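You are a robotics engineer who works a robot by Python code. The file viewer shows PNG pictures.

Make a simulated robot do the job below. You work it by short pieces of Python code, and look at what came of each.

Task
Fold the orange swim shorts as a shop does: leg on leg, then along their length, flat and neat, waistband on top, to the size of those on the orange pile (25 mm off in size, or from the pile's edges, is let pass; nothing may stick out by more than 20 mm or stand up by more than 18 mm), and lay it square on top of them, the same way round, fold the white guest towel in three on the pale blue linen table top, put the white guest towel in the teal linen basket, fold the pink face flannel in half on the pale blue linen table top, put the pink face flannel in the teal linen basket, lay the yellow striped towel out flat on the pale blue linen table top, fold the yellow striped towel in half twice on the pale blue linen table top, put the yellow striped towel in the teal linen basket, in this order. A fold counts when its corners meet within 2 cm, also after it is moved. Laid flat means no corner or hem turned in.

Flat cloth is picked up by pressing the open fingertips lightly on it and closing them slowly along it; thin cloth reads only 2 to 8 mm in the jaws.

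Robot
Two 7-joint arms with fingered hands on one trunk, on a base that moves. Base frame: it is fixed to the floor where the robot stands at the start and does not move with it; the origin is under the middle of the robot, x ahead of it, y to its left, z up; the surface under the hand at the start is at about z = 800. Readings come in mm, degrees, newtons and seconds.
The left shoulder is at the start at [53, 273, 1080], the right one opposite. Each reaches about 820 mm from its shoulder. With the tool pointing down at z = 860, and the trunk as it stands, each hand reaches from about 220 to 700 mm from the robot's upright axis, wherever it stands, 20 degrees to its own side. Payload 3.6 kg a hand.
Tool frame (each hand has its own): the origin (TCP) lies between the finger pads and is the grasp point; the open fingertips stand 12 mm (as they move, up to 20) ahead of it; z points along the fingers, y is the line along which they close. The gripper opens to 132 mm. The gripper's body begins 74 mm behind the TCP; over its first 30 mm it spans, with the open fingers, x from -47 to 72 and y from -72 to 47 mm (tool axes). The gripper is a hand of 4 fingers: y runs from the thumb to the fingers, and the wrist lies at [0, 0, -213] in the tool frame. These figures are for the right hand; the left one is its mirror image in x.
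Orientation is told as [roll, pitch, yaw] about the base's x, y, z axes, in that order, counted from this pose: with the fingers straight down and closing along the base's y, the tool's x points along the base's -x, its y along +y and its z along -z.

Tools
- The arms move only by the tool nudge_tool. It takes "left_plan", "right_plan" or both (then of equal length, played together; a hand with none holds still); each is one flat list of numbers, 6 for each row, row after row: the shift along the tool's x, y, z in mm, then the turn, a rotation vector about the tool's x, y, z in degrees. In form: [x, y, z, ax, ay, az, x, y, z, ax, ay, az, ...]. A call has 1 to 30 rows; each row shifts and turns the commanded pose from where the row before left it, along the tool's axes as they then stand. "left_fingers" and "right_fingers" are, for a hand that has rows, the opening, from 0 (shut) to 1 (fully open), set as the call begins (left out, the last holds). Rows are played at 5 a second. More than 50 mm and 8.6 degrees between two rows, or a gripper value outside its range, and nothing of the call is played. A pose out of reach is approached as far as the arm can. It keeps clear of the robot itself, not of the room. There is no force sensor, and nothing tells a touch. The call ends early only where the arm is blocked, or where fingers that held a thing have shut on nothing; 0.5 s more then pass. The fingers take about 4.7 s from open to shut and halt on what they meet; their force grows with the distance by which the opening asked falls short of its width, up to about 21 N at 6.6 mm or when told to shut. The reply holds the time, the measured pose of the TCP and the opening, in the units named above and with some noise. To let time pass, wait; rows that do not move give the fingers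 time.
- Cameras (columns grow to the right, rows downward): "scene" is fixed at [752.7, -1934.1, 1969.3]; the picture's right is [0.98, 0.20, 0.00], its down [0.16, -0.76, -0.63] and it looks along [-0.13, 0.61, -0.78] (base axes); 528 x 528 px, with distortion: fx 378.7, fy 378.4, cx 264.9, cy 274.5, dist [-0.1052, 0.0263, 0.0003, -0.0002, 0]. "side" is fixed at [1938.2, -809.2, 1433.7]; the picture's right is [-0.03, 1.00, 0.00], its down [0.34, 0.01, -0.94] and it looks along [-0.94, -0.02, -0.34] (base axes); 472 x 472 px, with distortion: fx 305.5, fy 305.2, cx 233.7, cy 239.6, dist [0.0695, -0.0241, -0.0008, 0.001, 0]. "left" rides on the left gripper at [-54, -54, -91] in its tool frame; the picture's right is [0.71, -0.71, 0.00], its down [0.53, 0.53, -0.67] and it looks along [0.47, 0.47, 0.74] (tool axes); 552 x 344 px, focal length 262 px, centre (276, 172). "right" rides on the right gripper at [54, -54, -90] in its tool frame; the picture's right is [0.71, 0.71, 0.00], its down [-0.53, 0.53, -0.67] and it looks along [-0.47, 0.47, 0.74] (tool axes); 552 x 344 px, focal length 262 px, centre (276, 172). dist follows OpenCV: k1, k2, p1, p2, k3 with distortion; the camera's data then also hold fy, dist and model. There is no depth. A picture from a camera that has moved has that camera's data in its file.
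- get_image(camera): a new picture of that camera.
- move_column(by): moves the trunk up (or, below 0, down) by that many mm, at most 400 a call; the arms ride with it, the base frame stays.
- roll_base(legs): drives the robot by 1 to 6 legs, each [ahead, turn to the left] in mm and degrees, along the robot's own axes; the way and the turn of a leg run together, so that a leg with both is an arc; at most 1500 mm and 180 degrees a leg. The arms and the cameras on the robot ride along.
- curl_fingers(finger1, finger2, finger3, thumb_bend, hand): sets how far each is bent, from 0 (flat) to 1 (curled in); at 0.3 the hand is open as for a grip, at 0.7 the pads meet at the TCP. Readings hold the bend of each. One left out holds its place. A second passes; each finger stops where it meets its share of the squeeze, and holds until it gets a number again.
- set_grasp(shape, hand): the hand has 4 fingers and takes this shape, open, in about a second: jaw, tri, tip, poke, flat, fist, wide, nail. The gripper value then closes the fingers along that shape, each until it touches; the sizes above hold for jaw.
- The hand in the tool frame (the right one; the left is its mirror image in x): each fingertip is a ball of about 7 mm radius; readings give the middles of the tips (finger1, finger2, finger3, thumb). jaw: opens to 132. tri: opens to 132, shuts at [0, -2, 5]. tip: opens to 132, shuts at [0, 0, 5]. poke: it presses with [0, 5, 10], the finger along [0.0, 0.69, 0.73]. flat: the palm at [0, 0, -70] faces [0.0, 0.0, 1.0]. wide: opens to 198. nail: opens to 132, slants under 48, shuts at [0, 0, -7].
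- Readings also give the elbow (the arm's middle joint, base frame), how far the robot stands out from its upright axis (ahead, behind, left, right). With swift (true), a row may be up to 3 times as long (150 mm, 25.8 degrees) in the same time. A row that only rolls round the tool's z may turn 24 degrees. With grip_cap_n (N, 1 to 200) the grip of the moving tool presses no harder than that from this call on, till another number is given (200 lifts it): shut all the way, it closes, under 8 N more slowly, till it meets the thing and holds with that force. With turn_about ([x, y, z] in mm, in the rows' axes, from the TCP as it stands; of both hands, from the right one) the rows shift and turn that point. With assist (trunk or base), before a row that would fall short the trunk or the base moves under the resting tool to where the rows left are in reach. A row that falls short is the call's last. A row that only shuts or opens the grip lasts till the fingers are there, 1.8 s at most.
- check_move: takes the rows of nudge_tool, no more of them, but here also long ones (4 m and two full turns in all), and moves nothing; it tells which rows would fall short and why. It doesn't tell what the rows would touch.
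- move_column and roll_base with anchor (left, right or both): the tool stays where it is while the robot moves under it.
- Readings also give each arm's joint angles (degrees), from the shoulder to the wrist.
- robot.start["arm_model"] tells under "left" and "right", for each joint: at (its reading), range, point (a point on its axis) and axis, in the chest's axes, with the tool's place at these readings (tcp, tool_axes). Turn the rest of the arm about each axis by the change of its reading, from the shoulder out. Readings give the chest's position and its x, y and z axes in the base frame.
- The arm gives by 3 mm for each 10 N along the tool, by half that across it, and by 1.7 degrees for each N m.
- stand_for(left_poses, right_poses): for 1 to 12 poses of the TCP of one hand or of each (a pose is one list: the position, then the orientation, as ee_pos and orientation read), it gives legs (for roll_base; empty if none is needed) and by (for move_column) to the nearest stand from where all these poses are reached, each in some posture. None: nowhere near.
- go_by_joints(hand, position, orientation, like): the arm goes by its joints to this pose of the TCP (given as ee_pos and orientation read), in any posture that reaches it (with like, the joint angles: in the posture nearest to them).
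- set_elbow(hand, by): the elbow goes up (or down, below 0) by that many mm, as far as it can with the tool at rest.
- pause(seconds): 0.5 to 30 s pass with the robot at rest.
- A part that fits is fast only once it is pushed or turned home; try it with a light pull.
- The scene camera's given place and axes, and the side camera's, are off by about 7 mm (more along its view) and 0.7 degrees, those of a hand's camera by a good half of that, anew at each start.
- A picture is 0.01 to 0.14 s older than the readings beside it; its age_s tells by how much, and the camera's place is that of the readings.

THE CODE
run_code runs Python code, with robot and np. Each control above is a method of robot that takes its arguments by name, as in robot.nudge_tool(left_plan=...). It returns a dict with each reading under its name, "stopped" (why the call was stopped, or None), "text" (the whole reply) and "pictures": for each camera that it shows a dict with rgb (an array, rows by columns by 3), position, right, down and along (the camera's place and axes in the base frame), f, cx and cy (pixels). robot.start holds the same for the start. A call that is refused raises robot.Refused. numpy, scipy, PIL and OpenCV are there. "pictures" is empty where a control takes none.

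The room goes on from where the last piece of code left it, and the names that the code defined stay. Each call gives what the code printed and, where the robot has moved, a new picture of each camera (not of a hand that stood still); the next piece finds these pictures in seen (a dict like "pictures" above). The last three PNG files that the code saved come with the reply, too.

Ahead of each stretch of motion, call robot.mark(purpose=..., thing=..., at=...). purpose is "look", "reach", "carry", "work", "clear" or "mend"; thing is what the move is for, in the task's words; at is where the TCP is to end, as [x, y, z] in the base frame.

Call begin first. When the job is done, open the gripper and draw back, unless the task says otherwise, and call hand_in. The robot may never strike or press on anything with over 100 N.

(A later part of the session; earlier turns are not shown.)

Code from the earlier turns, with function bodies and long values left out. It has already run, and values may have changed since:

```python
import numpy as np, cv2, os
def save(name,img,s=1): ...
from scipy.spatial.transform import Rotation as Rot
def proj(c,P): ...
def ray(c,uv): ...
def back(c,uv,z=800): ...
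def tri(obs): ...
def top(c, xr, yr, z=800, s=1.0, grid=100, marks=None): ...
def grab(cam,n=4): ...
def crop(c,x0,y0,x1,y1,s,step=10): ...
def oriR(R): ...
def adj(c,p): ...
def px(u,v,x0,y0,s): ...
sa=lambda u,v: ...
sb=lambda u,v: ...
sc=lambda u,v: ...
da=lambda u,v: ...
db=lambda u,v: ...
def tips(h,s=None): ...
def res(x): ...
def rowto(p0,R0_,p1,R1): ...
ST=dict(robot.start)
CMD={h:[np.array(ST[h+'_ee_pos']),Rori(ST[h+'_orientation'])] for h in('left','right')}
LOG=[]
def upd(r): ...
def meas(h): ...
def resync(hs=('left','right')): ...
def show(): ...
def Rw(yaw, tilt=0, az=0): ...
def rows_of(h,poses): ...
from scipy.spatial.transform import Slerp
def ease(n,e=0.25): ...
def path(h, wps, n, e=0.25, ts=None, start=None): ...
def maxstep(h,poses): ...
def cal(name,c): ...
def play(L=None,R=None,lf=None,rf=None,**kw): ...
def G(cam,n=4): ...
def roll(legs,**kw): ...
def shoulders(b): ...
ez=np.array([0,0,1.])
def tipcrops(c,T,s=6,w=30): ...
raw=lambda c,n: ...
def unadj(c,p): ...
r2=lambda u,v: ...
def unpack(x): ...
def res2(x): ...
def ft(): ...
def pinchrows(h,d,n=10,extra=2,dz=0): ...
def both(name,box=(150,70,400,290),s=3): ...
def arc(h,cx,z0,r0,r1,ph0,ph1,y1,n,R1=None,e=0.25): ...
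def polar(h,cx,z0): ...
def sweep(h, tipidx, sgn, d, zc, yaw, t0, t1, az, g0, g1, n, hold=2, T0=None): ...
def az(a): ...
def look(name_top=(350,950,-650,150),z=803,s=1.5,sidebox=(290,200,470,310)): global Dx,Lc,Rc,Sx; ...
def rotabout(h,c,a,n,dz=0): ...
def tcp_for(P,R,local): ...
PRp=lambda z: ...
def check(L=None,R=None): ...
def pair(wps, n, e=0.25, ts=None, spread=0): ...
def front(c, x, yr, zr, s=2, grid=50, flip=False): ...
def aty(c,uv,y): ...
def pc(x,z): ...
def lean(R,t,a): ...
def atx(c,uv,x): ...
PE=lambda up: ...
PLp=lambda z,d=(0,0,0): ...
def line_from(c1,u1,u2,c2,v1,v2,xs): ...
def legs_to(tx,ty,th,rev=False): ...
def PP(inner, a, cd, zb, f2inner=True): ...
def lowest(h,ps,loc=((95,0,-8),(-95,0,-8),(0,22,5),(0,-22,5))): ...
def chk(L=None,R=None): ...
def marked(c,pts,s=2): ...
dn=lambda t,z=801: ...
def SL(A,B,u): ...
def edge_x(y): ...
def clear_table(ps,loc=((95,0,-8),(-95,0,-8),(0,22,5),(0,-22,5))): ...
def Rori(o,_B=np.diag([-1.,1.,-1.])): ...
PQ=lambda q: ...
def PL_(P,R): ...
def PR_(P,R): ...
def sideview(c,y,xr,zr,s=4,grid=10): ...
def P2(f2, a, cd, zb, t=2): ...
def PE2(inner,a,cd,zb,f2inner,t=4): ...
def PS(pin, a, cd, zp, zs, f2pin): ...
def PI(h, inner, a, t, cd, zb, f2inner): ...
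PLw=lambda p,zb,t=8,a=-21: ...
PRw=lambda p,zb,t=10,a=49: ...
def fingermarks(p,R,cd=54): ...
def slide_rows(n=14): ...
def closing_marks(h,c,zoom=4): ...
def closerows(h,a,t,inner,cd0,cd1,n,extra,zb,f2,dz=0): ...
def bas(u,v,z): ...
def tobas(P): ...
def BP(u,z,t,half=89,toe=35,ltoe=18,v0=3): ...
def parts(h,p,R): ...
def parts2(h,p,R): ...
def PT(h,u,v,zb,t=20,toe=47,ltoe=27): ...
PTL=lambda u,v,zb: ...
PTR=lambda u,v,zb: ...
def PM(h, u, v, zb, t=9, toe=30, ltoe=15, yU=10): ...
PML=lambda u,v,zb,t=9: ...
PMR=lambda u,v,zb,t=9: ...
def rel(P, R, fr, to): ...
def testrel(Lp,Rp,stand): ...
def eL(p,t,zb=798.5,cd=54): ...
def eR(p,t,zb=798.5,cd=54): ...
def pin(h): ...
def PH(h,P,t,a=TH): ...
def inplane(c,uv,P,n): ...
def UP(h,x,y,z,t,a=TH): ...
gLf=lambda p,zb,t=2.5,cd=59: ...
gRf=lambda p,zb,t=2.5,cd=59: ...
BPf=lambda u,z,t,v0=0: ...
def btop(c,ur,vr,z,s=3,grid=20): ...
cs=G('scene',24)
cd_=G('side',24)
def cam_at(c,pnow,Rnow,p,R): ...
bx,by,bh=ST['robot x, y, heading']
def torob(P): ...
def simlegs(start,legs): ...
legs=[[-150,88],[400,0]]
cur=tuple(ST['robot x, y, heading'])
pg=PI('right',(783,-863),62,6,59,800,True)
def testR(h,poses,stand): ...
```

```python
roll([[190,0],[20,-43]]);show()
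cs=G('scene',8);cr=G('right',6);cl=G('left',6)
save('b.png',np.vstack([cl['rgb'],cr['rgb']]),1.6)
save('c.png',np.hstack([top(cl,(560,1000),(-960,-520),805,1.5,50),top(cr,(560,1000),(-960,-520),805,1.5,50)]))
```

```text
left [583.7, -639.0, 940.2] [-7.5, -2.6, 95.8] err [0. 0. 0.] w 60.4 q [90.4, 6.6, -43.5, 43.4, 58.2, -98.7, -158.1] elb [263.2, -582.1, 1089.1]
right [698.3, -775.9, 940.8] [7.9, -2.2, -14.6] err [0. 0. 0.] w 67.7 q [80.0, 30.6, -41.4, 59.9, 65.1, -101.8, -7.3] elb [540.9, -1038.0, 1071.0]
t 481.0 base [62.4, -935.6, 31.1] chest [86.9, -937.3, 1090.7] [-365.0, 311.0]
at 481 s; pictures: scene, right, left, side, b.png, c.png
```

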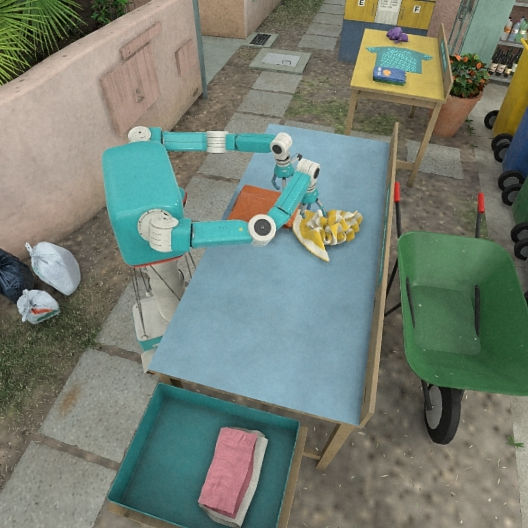

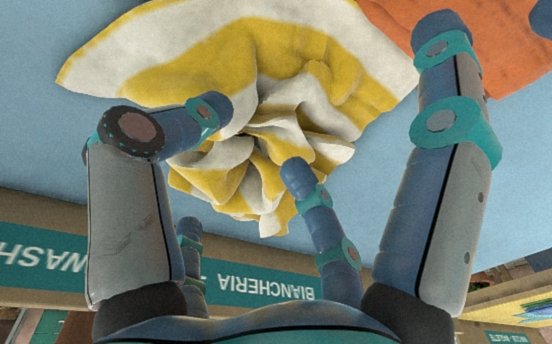

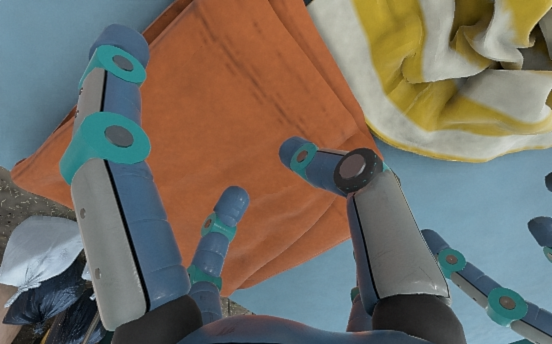

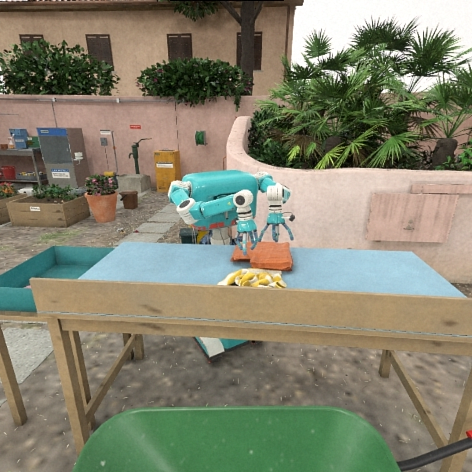

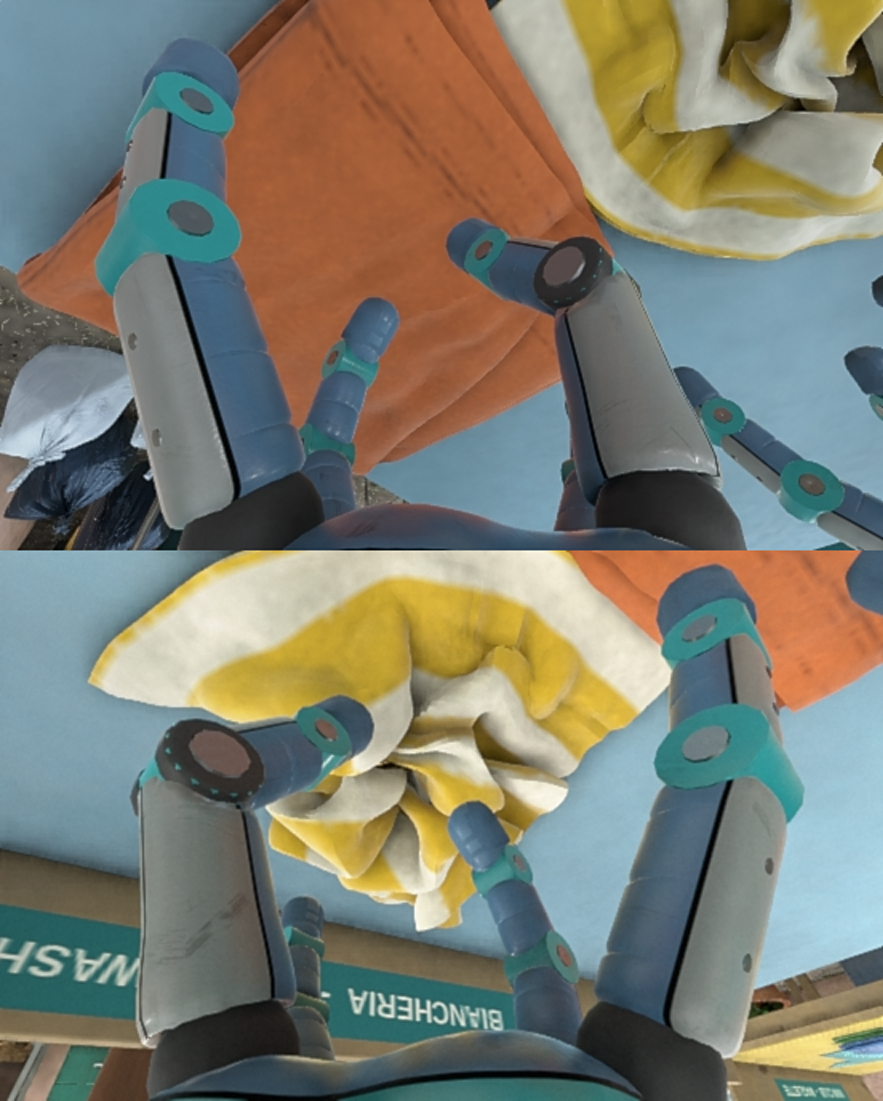

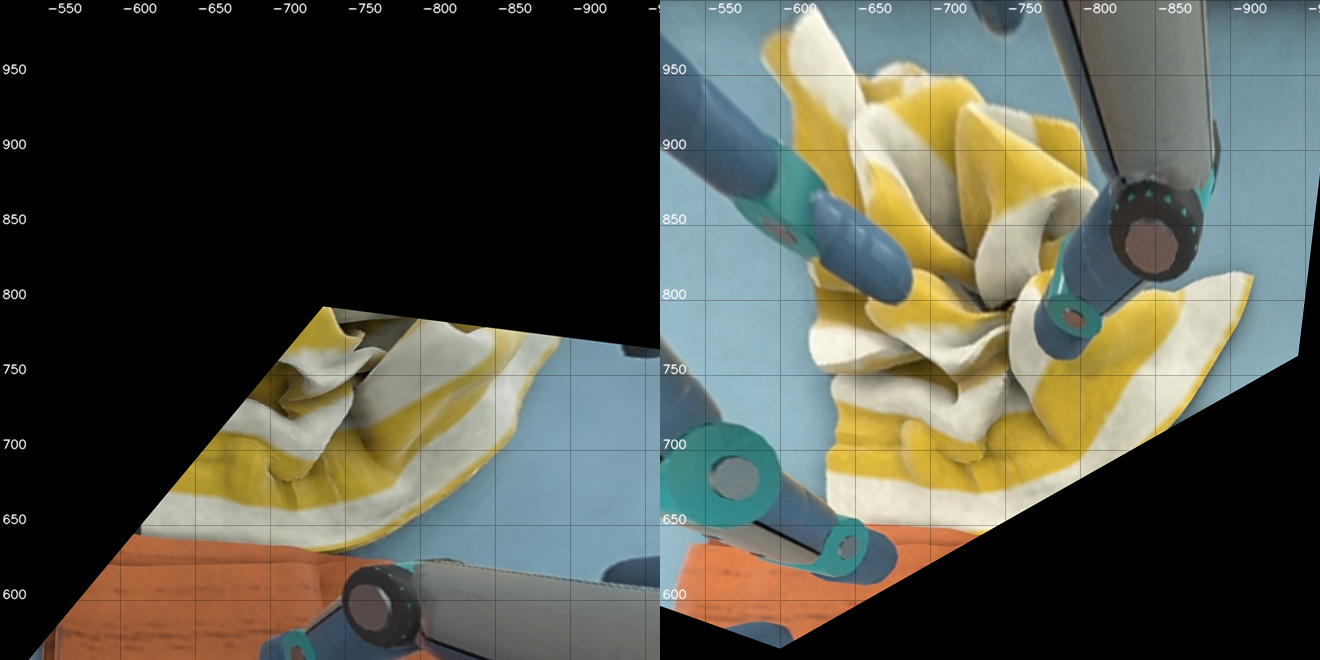

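```python
cs=G('scene',16);cr=G('right',8)
cA=cr
save('a.png',crop(cr,40,0,240,130,5,20))
X,r=tri([(cs,(328.3,261.8)),(cr,(55,82))]);print('A',X,r)
X,r=tri([(cs,(324.3,249.5)),(cr,(122,96))]);print('stripe1 side',X,r)
save('b.png',np.hstack([top(cs,(680,860),(-950,-780),805,3.5,20),top(cr,(680,860),(-950,-780),805,3.5,20)]))
print([ (l['t'],l['right_gripper_width'],l['right_fingertips']) for l in LOG if 'right_gripper_width' in l and 43<l['right_gripper_width']<47][-2:])
```

```text
A [ 816.93 -915.12  804.97] [0.6, 0.6]
stripe1 side [ 794.18 -862.93  817.79] [0.1, 0.1]
[(441.0, 43.5, [[96.0, -0.7, -8.9], [0.2, 28.4, 6.5], [-96.0, -0.2, -8.4], [0.4, -29.1, 4.8]]), (442.4, 44.9, [[96.0, -0.7, -8.9], [0.0, 27.6, 4.0], [-96.0, -0.2, -8.4], [0.4, -29.1, 4.8]])]
at 481 s; pictures: a.png, b.png
```

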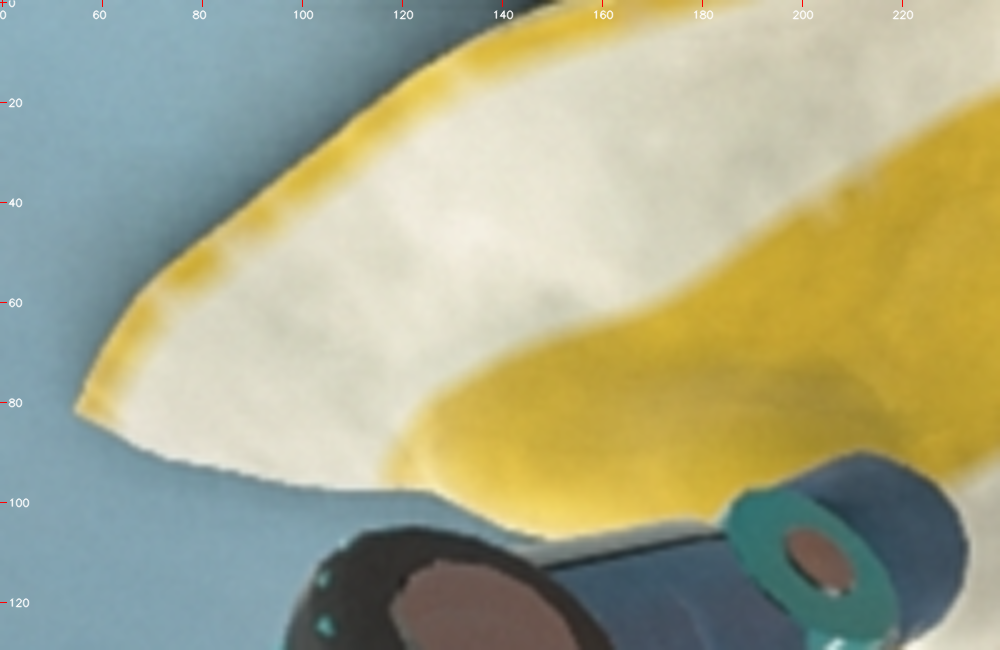

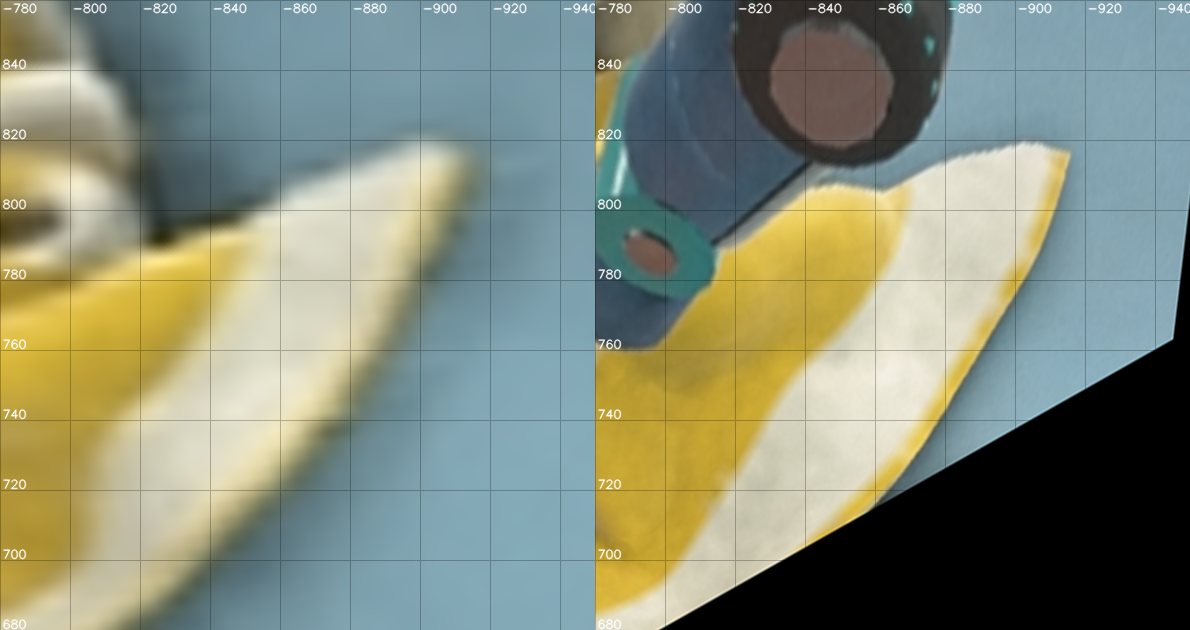

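```python
innerA=(781,-869);aA=72
ph=PI('right',innerA,aA,3,59,828,True)
R=path('right',[(ph[0]+np.array([-8,8,40]),ph[1]),ph],10,e=0.3)
pg=PI('right',innerA,aA,3,59,800,True);pe=PI('right',innerA,aA,9,20,800,True)
if check(None,R+[pg,pe]):
    play(None,R,rf=0.34);show();print(ST['right_fingertips'])
    cr=G('right',6);cs=G('scene',8)
    save('a.png',cr['rgb'],2)
    save('b.png',np.hstack([top(cs,(680,860),(-950,-780),805,3.5,20),top(cr,(680,860),(-950,-780),805,3.5,20,marks=fingermarks(*pg,59))]))
```

```text
right n 12 max step 28.0 6.0
every row is in reach
left [584.1, -638.9, 939.9] [-7.5, -2.6, 95.8] err [ 0.4  0.1 -0.3] w 60.4 q [90.5, 6.5, -43.5, 43.1, 58.2, -98.6, -158.2] elb [263.2, -582.1, 1089.1]
right [771.4, -896.2, 837.9] [3.2, 0.0, -17.9] err [-0.42  1.07 -0.55] w 44.2 q [68.6, 38.9, -40.5, 53.1, 63.7, -95.6, -21.3] elb [550.0, -1103.1, 1029.1]
t 484.1 base [62.5, -935.6, 31.1] chest [87.0, -937.2, 1090.7] [-365.0, 311.0]
[[91.9, -0.4, -5.6], [0.5, 29.3, 4.4], [-94.2, 0.1, -7.9], [-0.1, -28.9, 5.5]]
at 484 s; pictures: scene, right, side, a.png, b.png
```

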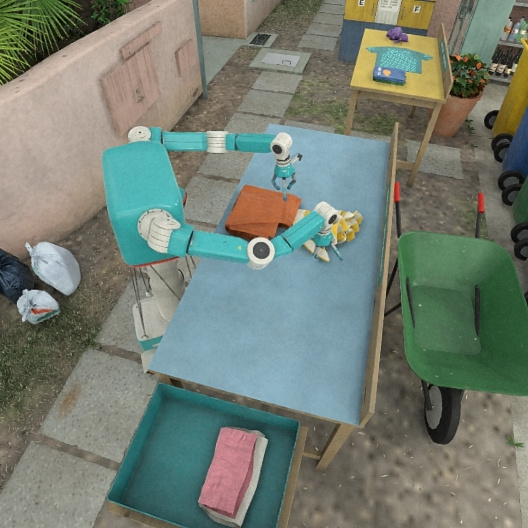

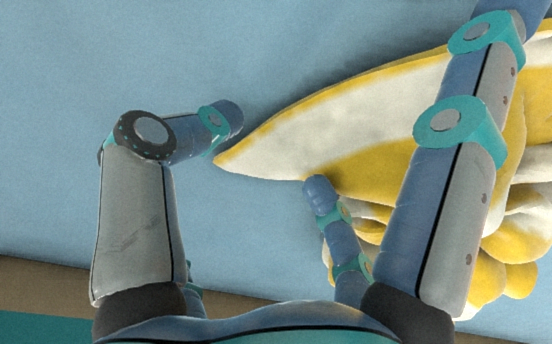

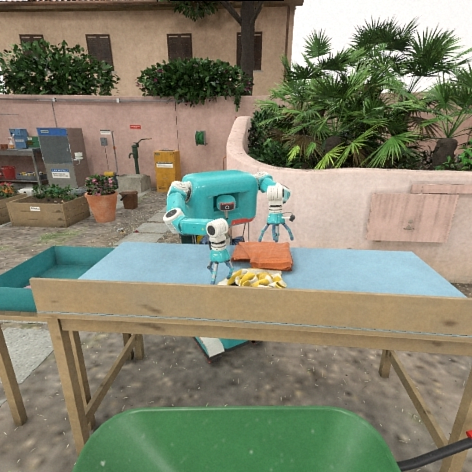

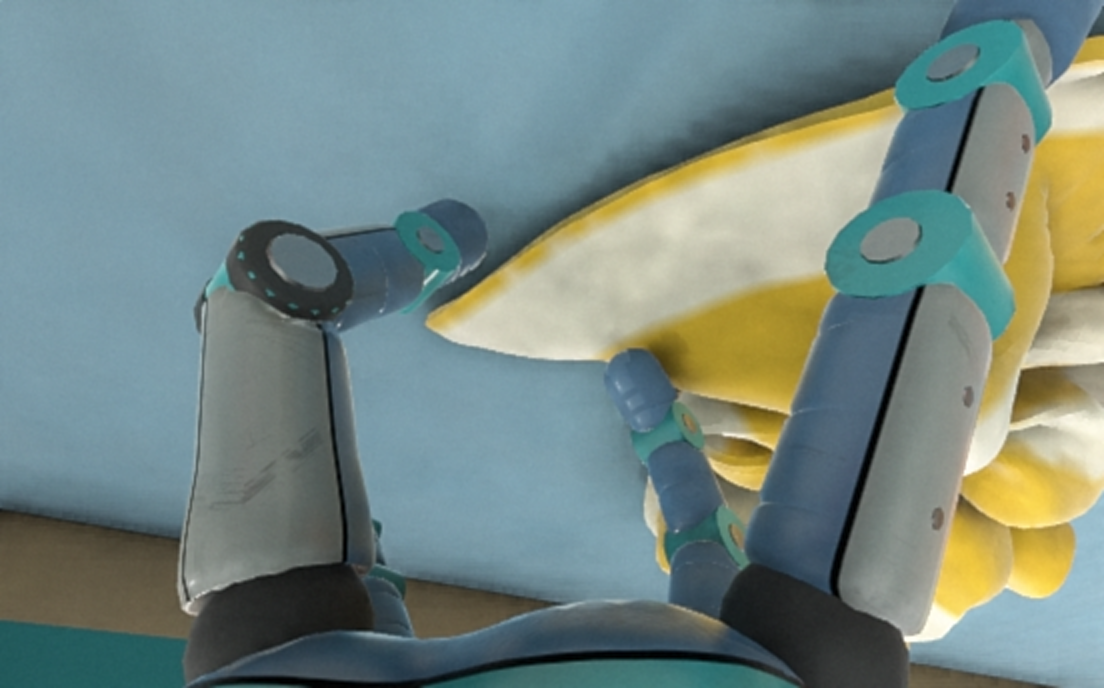

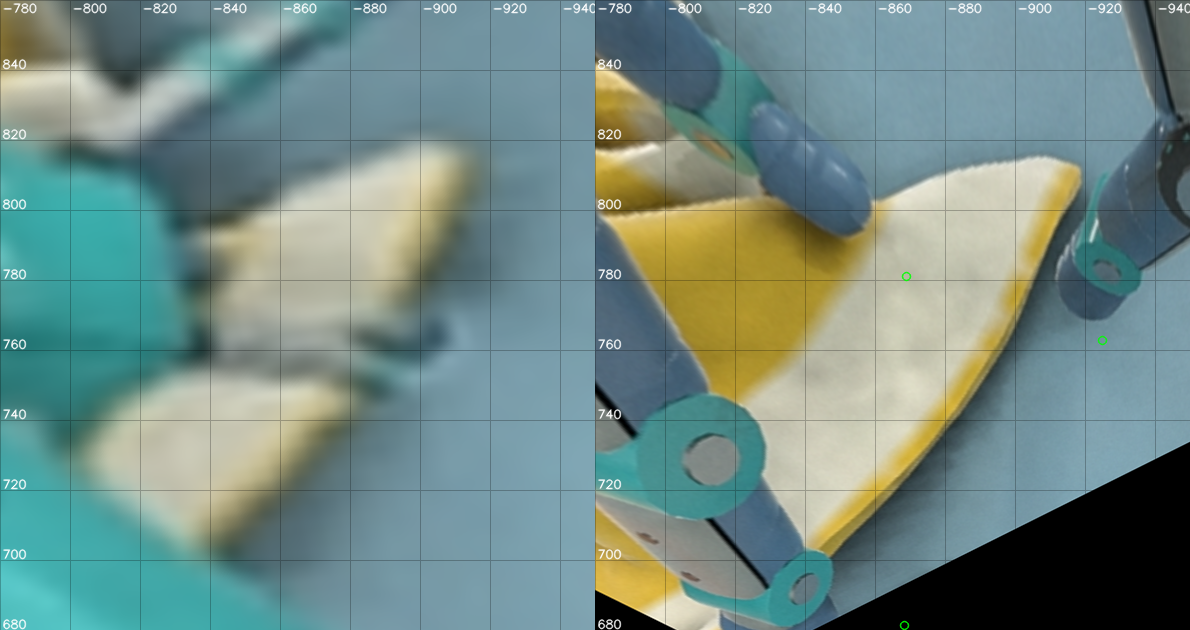

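```python
R=path('right',[pg],5,e=0.35)
play(None,R);show();print(ST['right_fingertips'],ST['right_bend']);print(tips('right',ST).round(1))
cr=G('right',6)
save('a.png',crop(cr,150,60,420,290,4,20))
```

```text
left [583.8, -638.8, 940.1] [-7.5, -2.6, 95.8] err [ 0.1  0.2 -0.1] w 60.4 q [90.5, 6.5, -43.5, 43.1, 58.2, -98.6, -158.3] elb [263.2, -582.1, 1089.1]
right [771.6, -895.7, 812.6] [3.5, -0.1, -17.9] err [-0.22  1.57  2.15] w 45.5 q [66.7, 37.8, -40.9, 51.7, 62.6, -92.6, -22.1] elb [547.1, -1102.0, 1017.1]
t 485.6 base [62.5, -935.6, 31.1] chest [86.6, -937.3, 1090.7] [-365.0, 311.0]
[[91.9, -0.4, -5.6], [0.1, 27.8, 4.2], [-94.2, 0.1, -7.9], [-0.1, -28.9, 5.5]] [0.09, 0.58, 0.07, 0.56]
[[ 683.9 -868.2  818. ]
 [ 780.1 -869.   810.1]
 [ 861.1 -925.   820.7]
 [ 762.9 -922.9  805.3]]
at 486 s; pictures: scene, right, side, a.png
```

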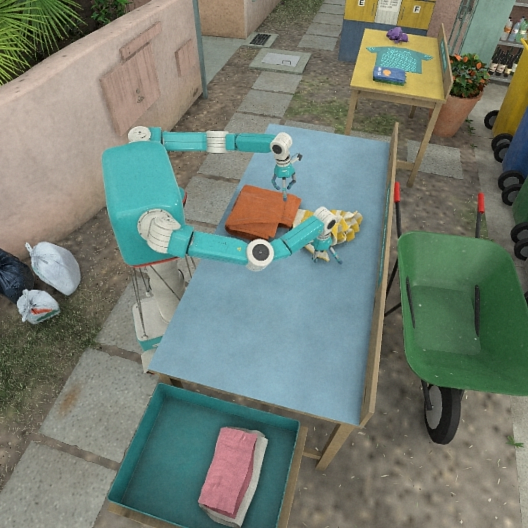

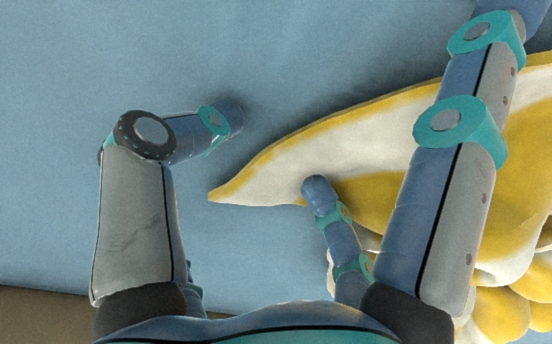

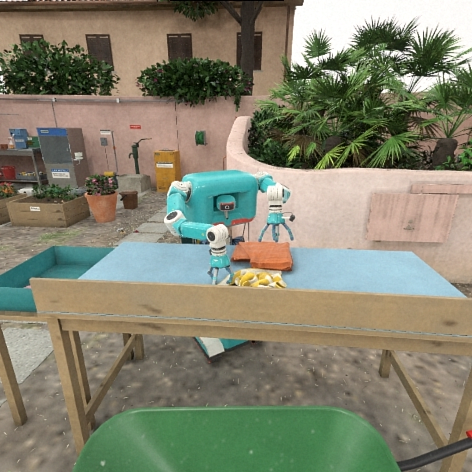

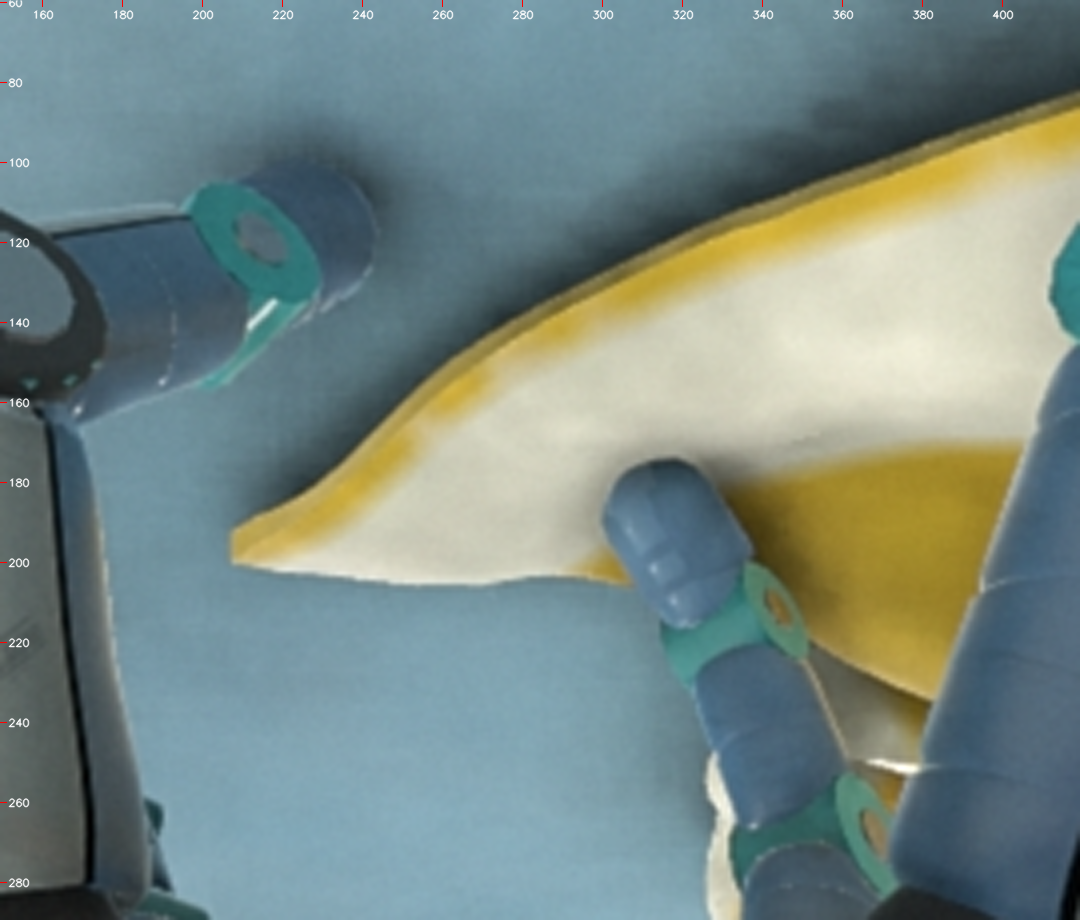

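```python
def sweep(h,inner,a,cd0,cd1,n,extra,zb,f2,drop=4.2,dz=3,tmax=13):
    out=[]
    for i in range(n+extra):
        u=min(1,(i+1)/n);cd=cd0+(cd1-cd0)*u
        t=min(tmax,np.degrees(np.arcsin(drop/cd)))
        out.append(PI(h,inner,a,t,cd,zb+dz*np.clip((u-0.75)/0.25,0,1),f2))
    return out
R=sweep('right',innerA,aA,59,19,7,3,801,True)
play(None,R,rf=0);show();print(ST['right_fingertips'],ST['right_bend']);print(tips('right',ST).round(1))
F=np.array(ST['right_fingertips']);print('gap',np.linalg.norm(F[1]-F[3]))
cr=G('right',6)
save('a.png',crop(cr,150,60,420,290,4,20))
```

```text
left [584.0, -638.7, 939.9] [-7.5, -2.6, 95.8] err [ 0.3  0.3 -0.3] w 60.4 q [90.5, 6.5, -43.5, 43.0, 58.2, -98.5, -158.3] elb [263.2, -582.1, 1089.1]
right [776.8, -877.7, 814.6] [12.7, 0.0, -17.9] err [-1.    1.16  0.82] w 0.0 q [63.2, 39.2, -37.0, 56.7, 63.9, -86.1, -21.4] elb [544.9, -1118.9, 1005.1]
t 488.1 base [62.5, -935.6, 31.1] chest [86.6, -937.4, 1090.7] [-365.0, 311.0]
[[87.9, -0.8, -3.1], [0.1, 9.6, 7.1], [-85.8, -0.1, -1.4], [0.0, -3.9, 5.0]] [0.14, 0.67, 0.15, 0.7]
[[ 692.7 -852.1  817.4]
 [ 780.1 -867.3  809.8]
 [ 858.3 -904.5  815.9]
 [ 776.  -880.3  808.9]]
gap 13.662723008244
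at 488 s; pictures: scene, right, side, a.png
```

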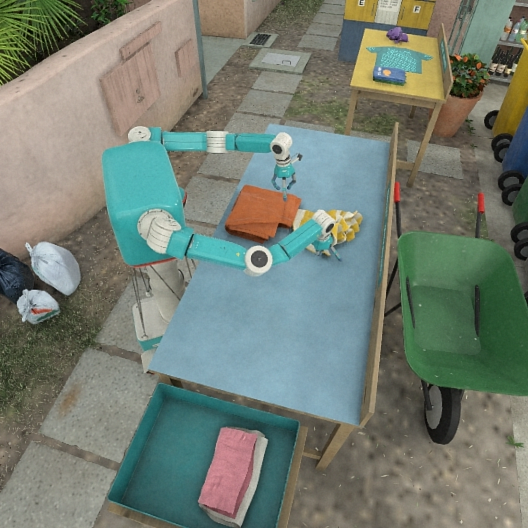

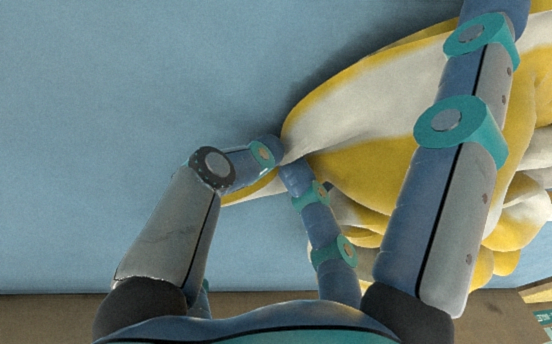

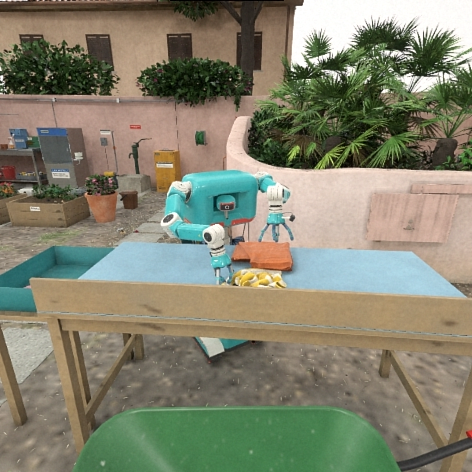

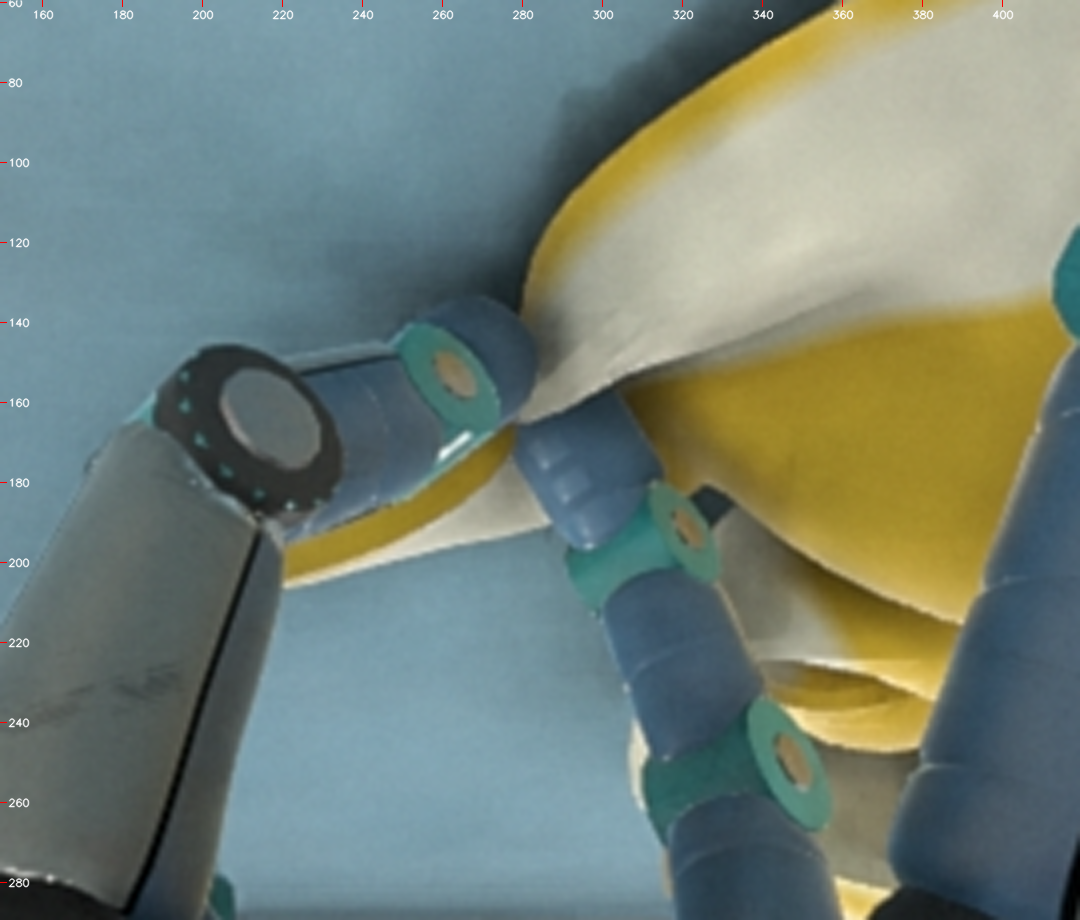

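```python
kR=pin('right');print(kR)
cur=tuple(ST['robot x, y, heading'])
S2=(55,-915,-18)
W=[PH('right',(770,-890,835),14,60),PH('right',(715,-1020,858),14,20),PH('right',(585,-1205,858),14,-5)]
R=path('right',W,24,e=0.25)
pl=rel(*UP('left',625,-945,925,4,-12),S2,cur);print(pl[0])
L=path('left',[pl],24,e=0.3)
print(check(L,R))
for S in (S2,(55,-915,-12)):testrel([PI('left',(690,-950),-12,4,59,800,False)],[W[-1]],S)
print(ST['arm_model'] if False else '',[ (j['range']) for j in robot.start['arm_model']['right']['joints']] if 'joints' in robot.start['arm_model']['right'] else robot.start['arm_model']['right'])
```

```text
[0.05 2.85 6.05]
[ 458.38 -524.41  925.  ]
left n 24 max step 8.5 1.6
right n 24 max step 25.3 4.7
every row is in reach
True
(55, -915, -18) ['every row is in reach']
(55, -915, -12) ['every row is in reach']
 {'at': [151.72, 94.99, -115.65, 114.76, 127.34, -100.91, -45.72], 'range': [[-66.0, 170.0], [-23.0, 147.0], [-147.0, 147.0], [2.0, 144.0], [-164.0, 164.0], [-115.0, 115.0], [-172.0, 172.0]], 'point': [[19.5, -214.5, -4.0], [29.0, -271.4, 32.1], [38.3, -353.6, 75.8], [83.4, -535.3, 192.0], [158.7, -491.1, 233.3], [292.5, -356.6, 282.1], [297.0, -356.3, 227.3]], 'axis': [[-0.0002, -0.9553, 0.2956], [0.881, -0.14, -0.4519], [0.0997, -0.8788, 0.4667], [-0.5941, 0.3237, 0.7364], [0.6831, 0.6865, 0.2493], [0.6981, -0.714, 0.0533], [0.0814, 0.0052, -0.9967]], 'slides': [False, False, False, False, False, False, False], 'tcp': [309.8, -355.5, 69.9], 'tool_axes': [[-0.9967, -0.0028, -0.0814], [-0.0032, 1.0, 0.005], [0.0814, 0.0052, -0.9967]]}
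at 488 s; pictures: scene, side
```

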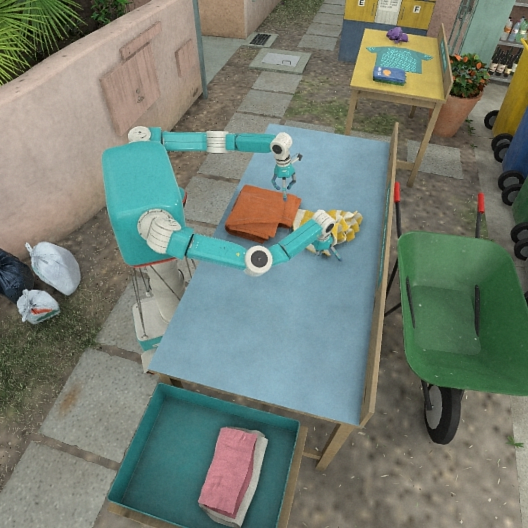

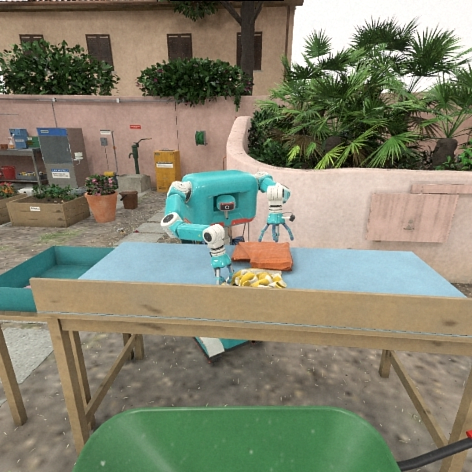

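```python
cs0=G('scene',8)
R=path('right',W[:2],13,e=0.3)
L=path('left',[((CMD['left'][0]+pl[0])/2,Slerp([0,1],Rot.from_matrix([CMD['left'][1],pl[1]]))(0.5).as_matrix())],13,e=0.3)
robot.mark(purpose='work',thing='yellow striped towel',at=[float(v) for v in W[-1][0]])
play(L,R,lf=0.34);show()
F=np.array(ST['right_fingertips']);print('gap',np.linalg.norm(F[1]-F[3]))
cs=G('scene',8);cl=G('left');cr=G('right')
save('a.png',np.hstack([top(cs0,(330,1000),(-1250,-480),815,0.8,100),top(cs,(330,1000),(-1250,-480),815,0.8,100)]))
save('b.png',np.vstack([cl['rgb'],cr['rgb']]),1.6)
```

```text
left [521.2, -580.5, 931.5] [-6.6, -0.8, 111.2] err [ 0.16  1.2  -1.1 ] w 45.5 q [79.7, 21.2, -43.3, 68.4, 62.1, -105.7, -137.2] elb [220.0, -499.0, 1052.9]
right [709.8, -1021.3, 862.8] [13.9, -0.3, -70.0] err [-1.24  0.19 -0.38] w 0.0 q [42.0, 61.6, -24.5, 103.0, 62.2, -98.7, 45.3] elb [516.0, -1274.0, 996.9]
t 491.9 base [62.4, -935.6, 31.1] chest [86.8, -937.3, 1090.8] [-365.0, 311.0]
gap 14.017845768876187
at 492 s; pictures: scene, right, left, side, a.png, b.png
```

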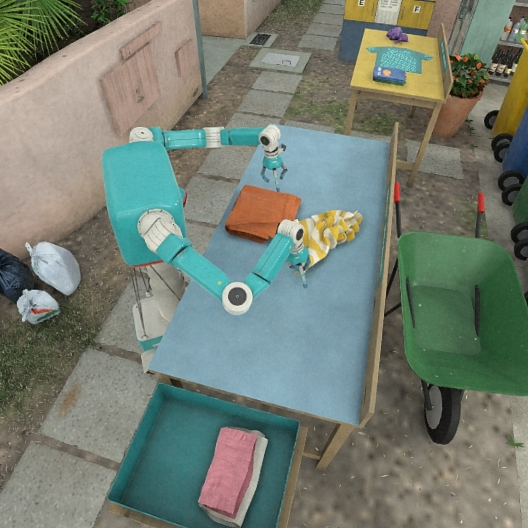

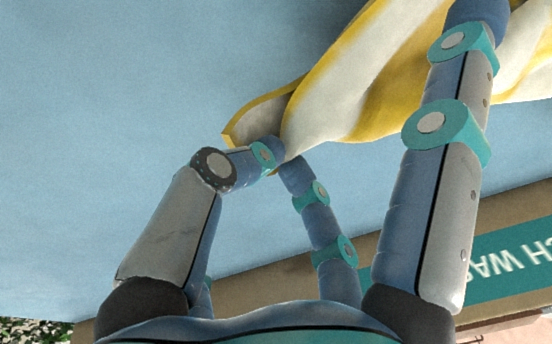

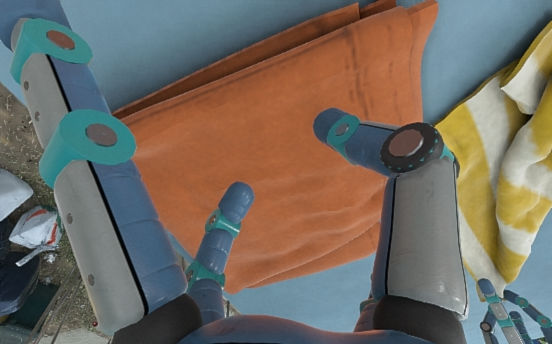

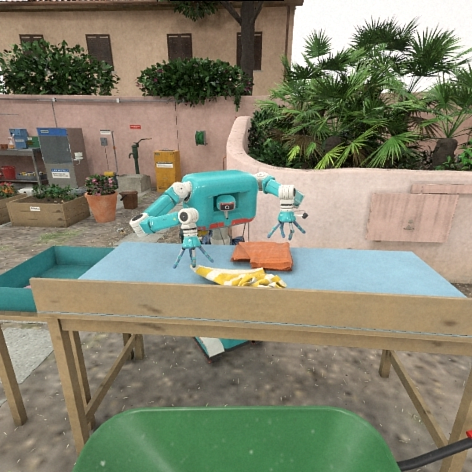

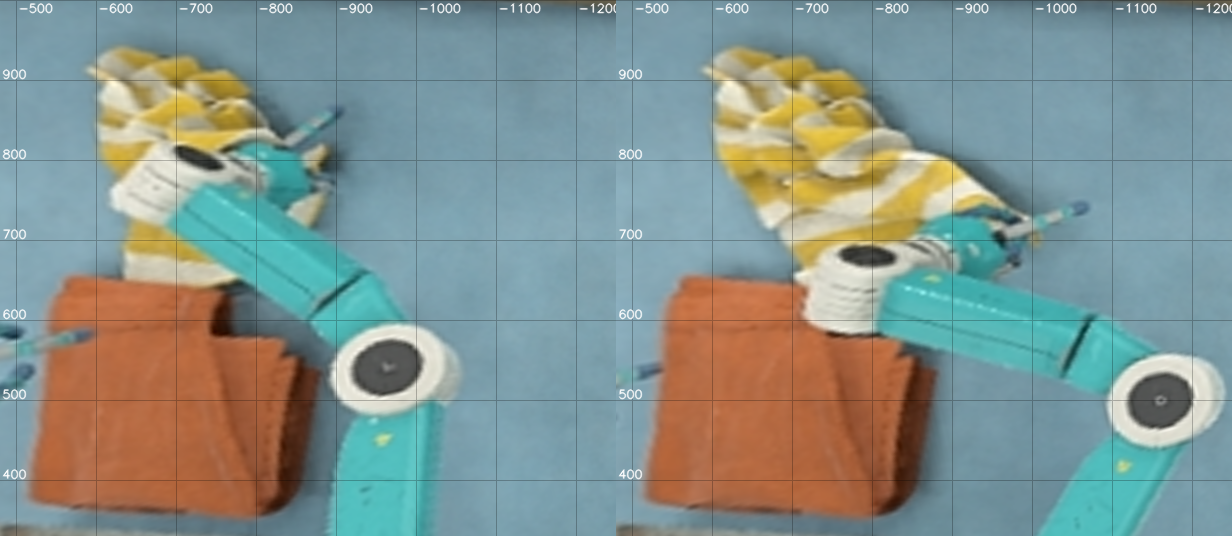

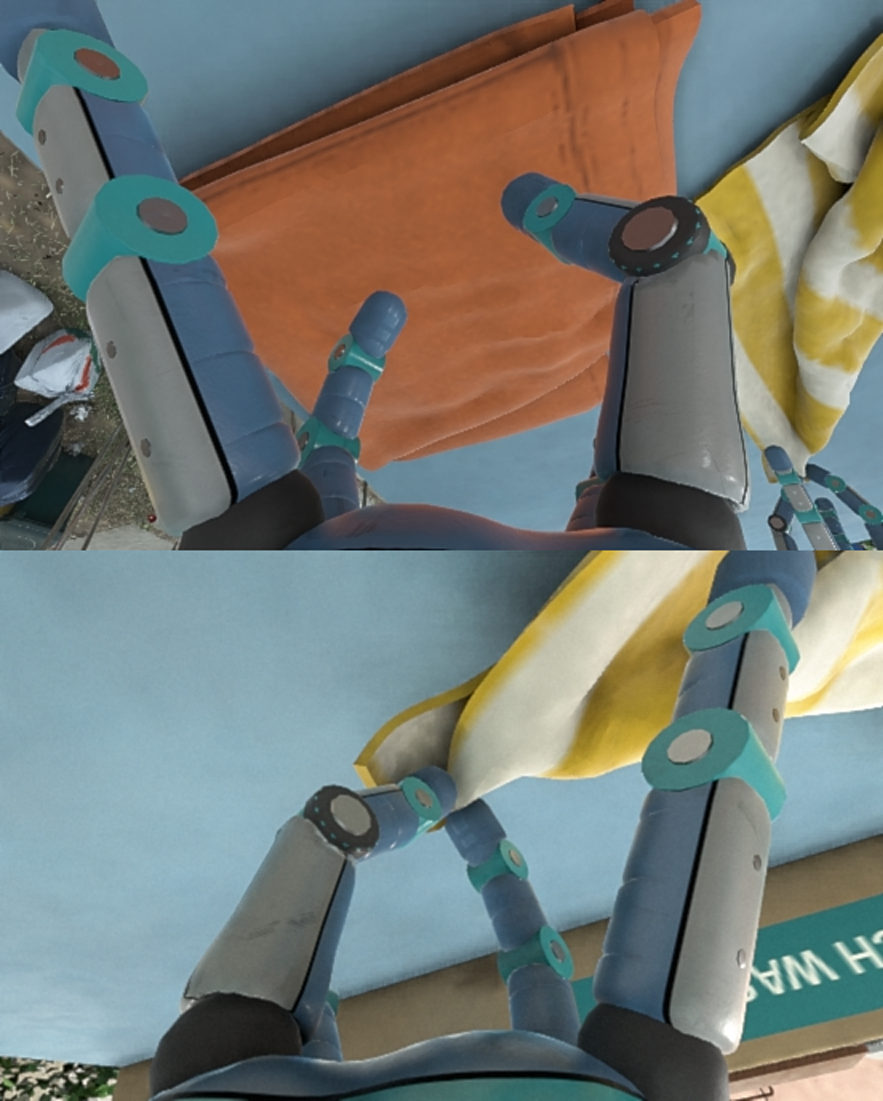

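```python
R=path('right',[PH('right',(660,-1120,856),14,5),PH('right',(590,-1215,852),14,-5)],13,e=0.3)
L=path('left',[pl],13,e=0.3)
if check(L,R):
    play(L,R);show()
    F=np.array(ST['right_fingertips']);print('gap',np.linalg.norm(F[1]-F[3]))
    cs=G('scene',8);cl=G('left');cr=G('right')
    save('a.png',top(cs,(330,1000),(-1350,-480),805,1.3,50))
    save('b.png',np.vstack([cl['rgb'],cr['rgb']]),1.6)
```

```text
left n 13 max step 7.9 1.5
right n 13 max step 21.4 2.8
every row is in reach
left [459.0, -522.8, 923.1] [-4.5, 0.1, 126.7] err [ 0.62  1.61 -1.9 ] w 45.5 q [76.3, 37.3, -49.8, 82.4, 74.1, -103.0, -119.6] elb [163.1, -432.0, 1061.0]
right [584.6, -1214.8, 856.6] [14.1, 0.0, -95.1] err [-1.18 -0.12 -0.58] w 0.0 q [-21.3, 77.8, 24.7, 133.2, 69.4, -91.9, 66.6] elb [359.0, -1441.0, 1038.0]
t 495.0 base [62.5, -935.6, 31.1] chest [86.7, -937.3, 1090.9] [-365.0, 311.0]
gap 14.017845768876187
at 495 s; pictures: scene, right, left, side, a.png, b.png
```

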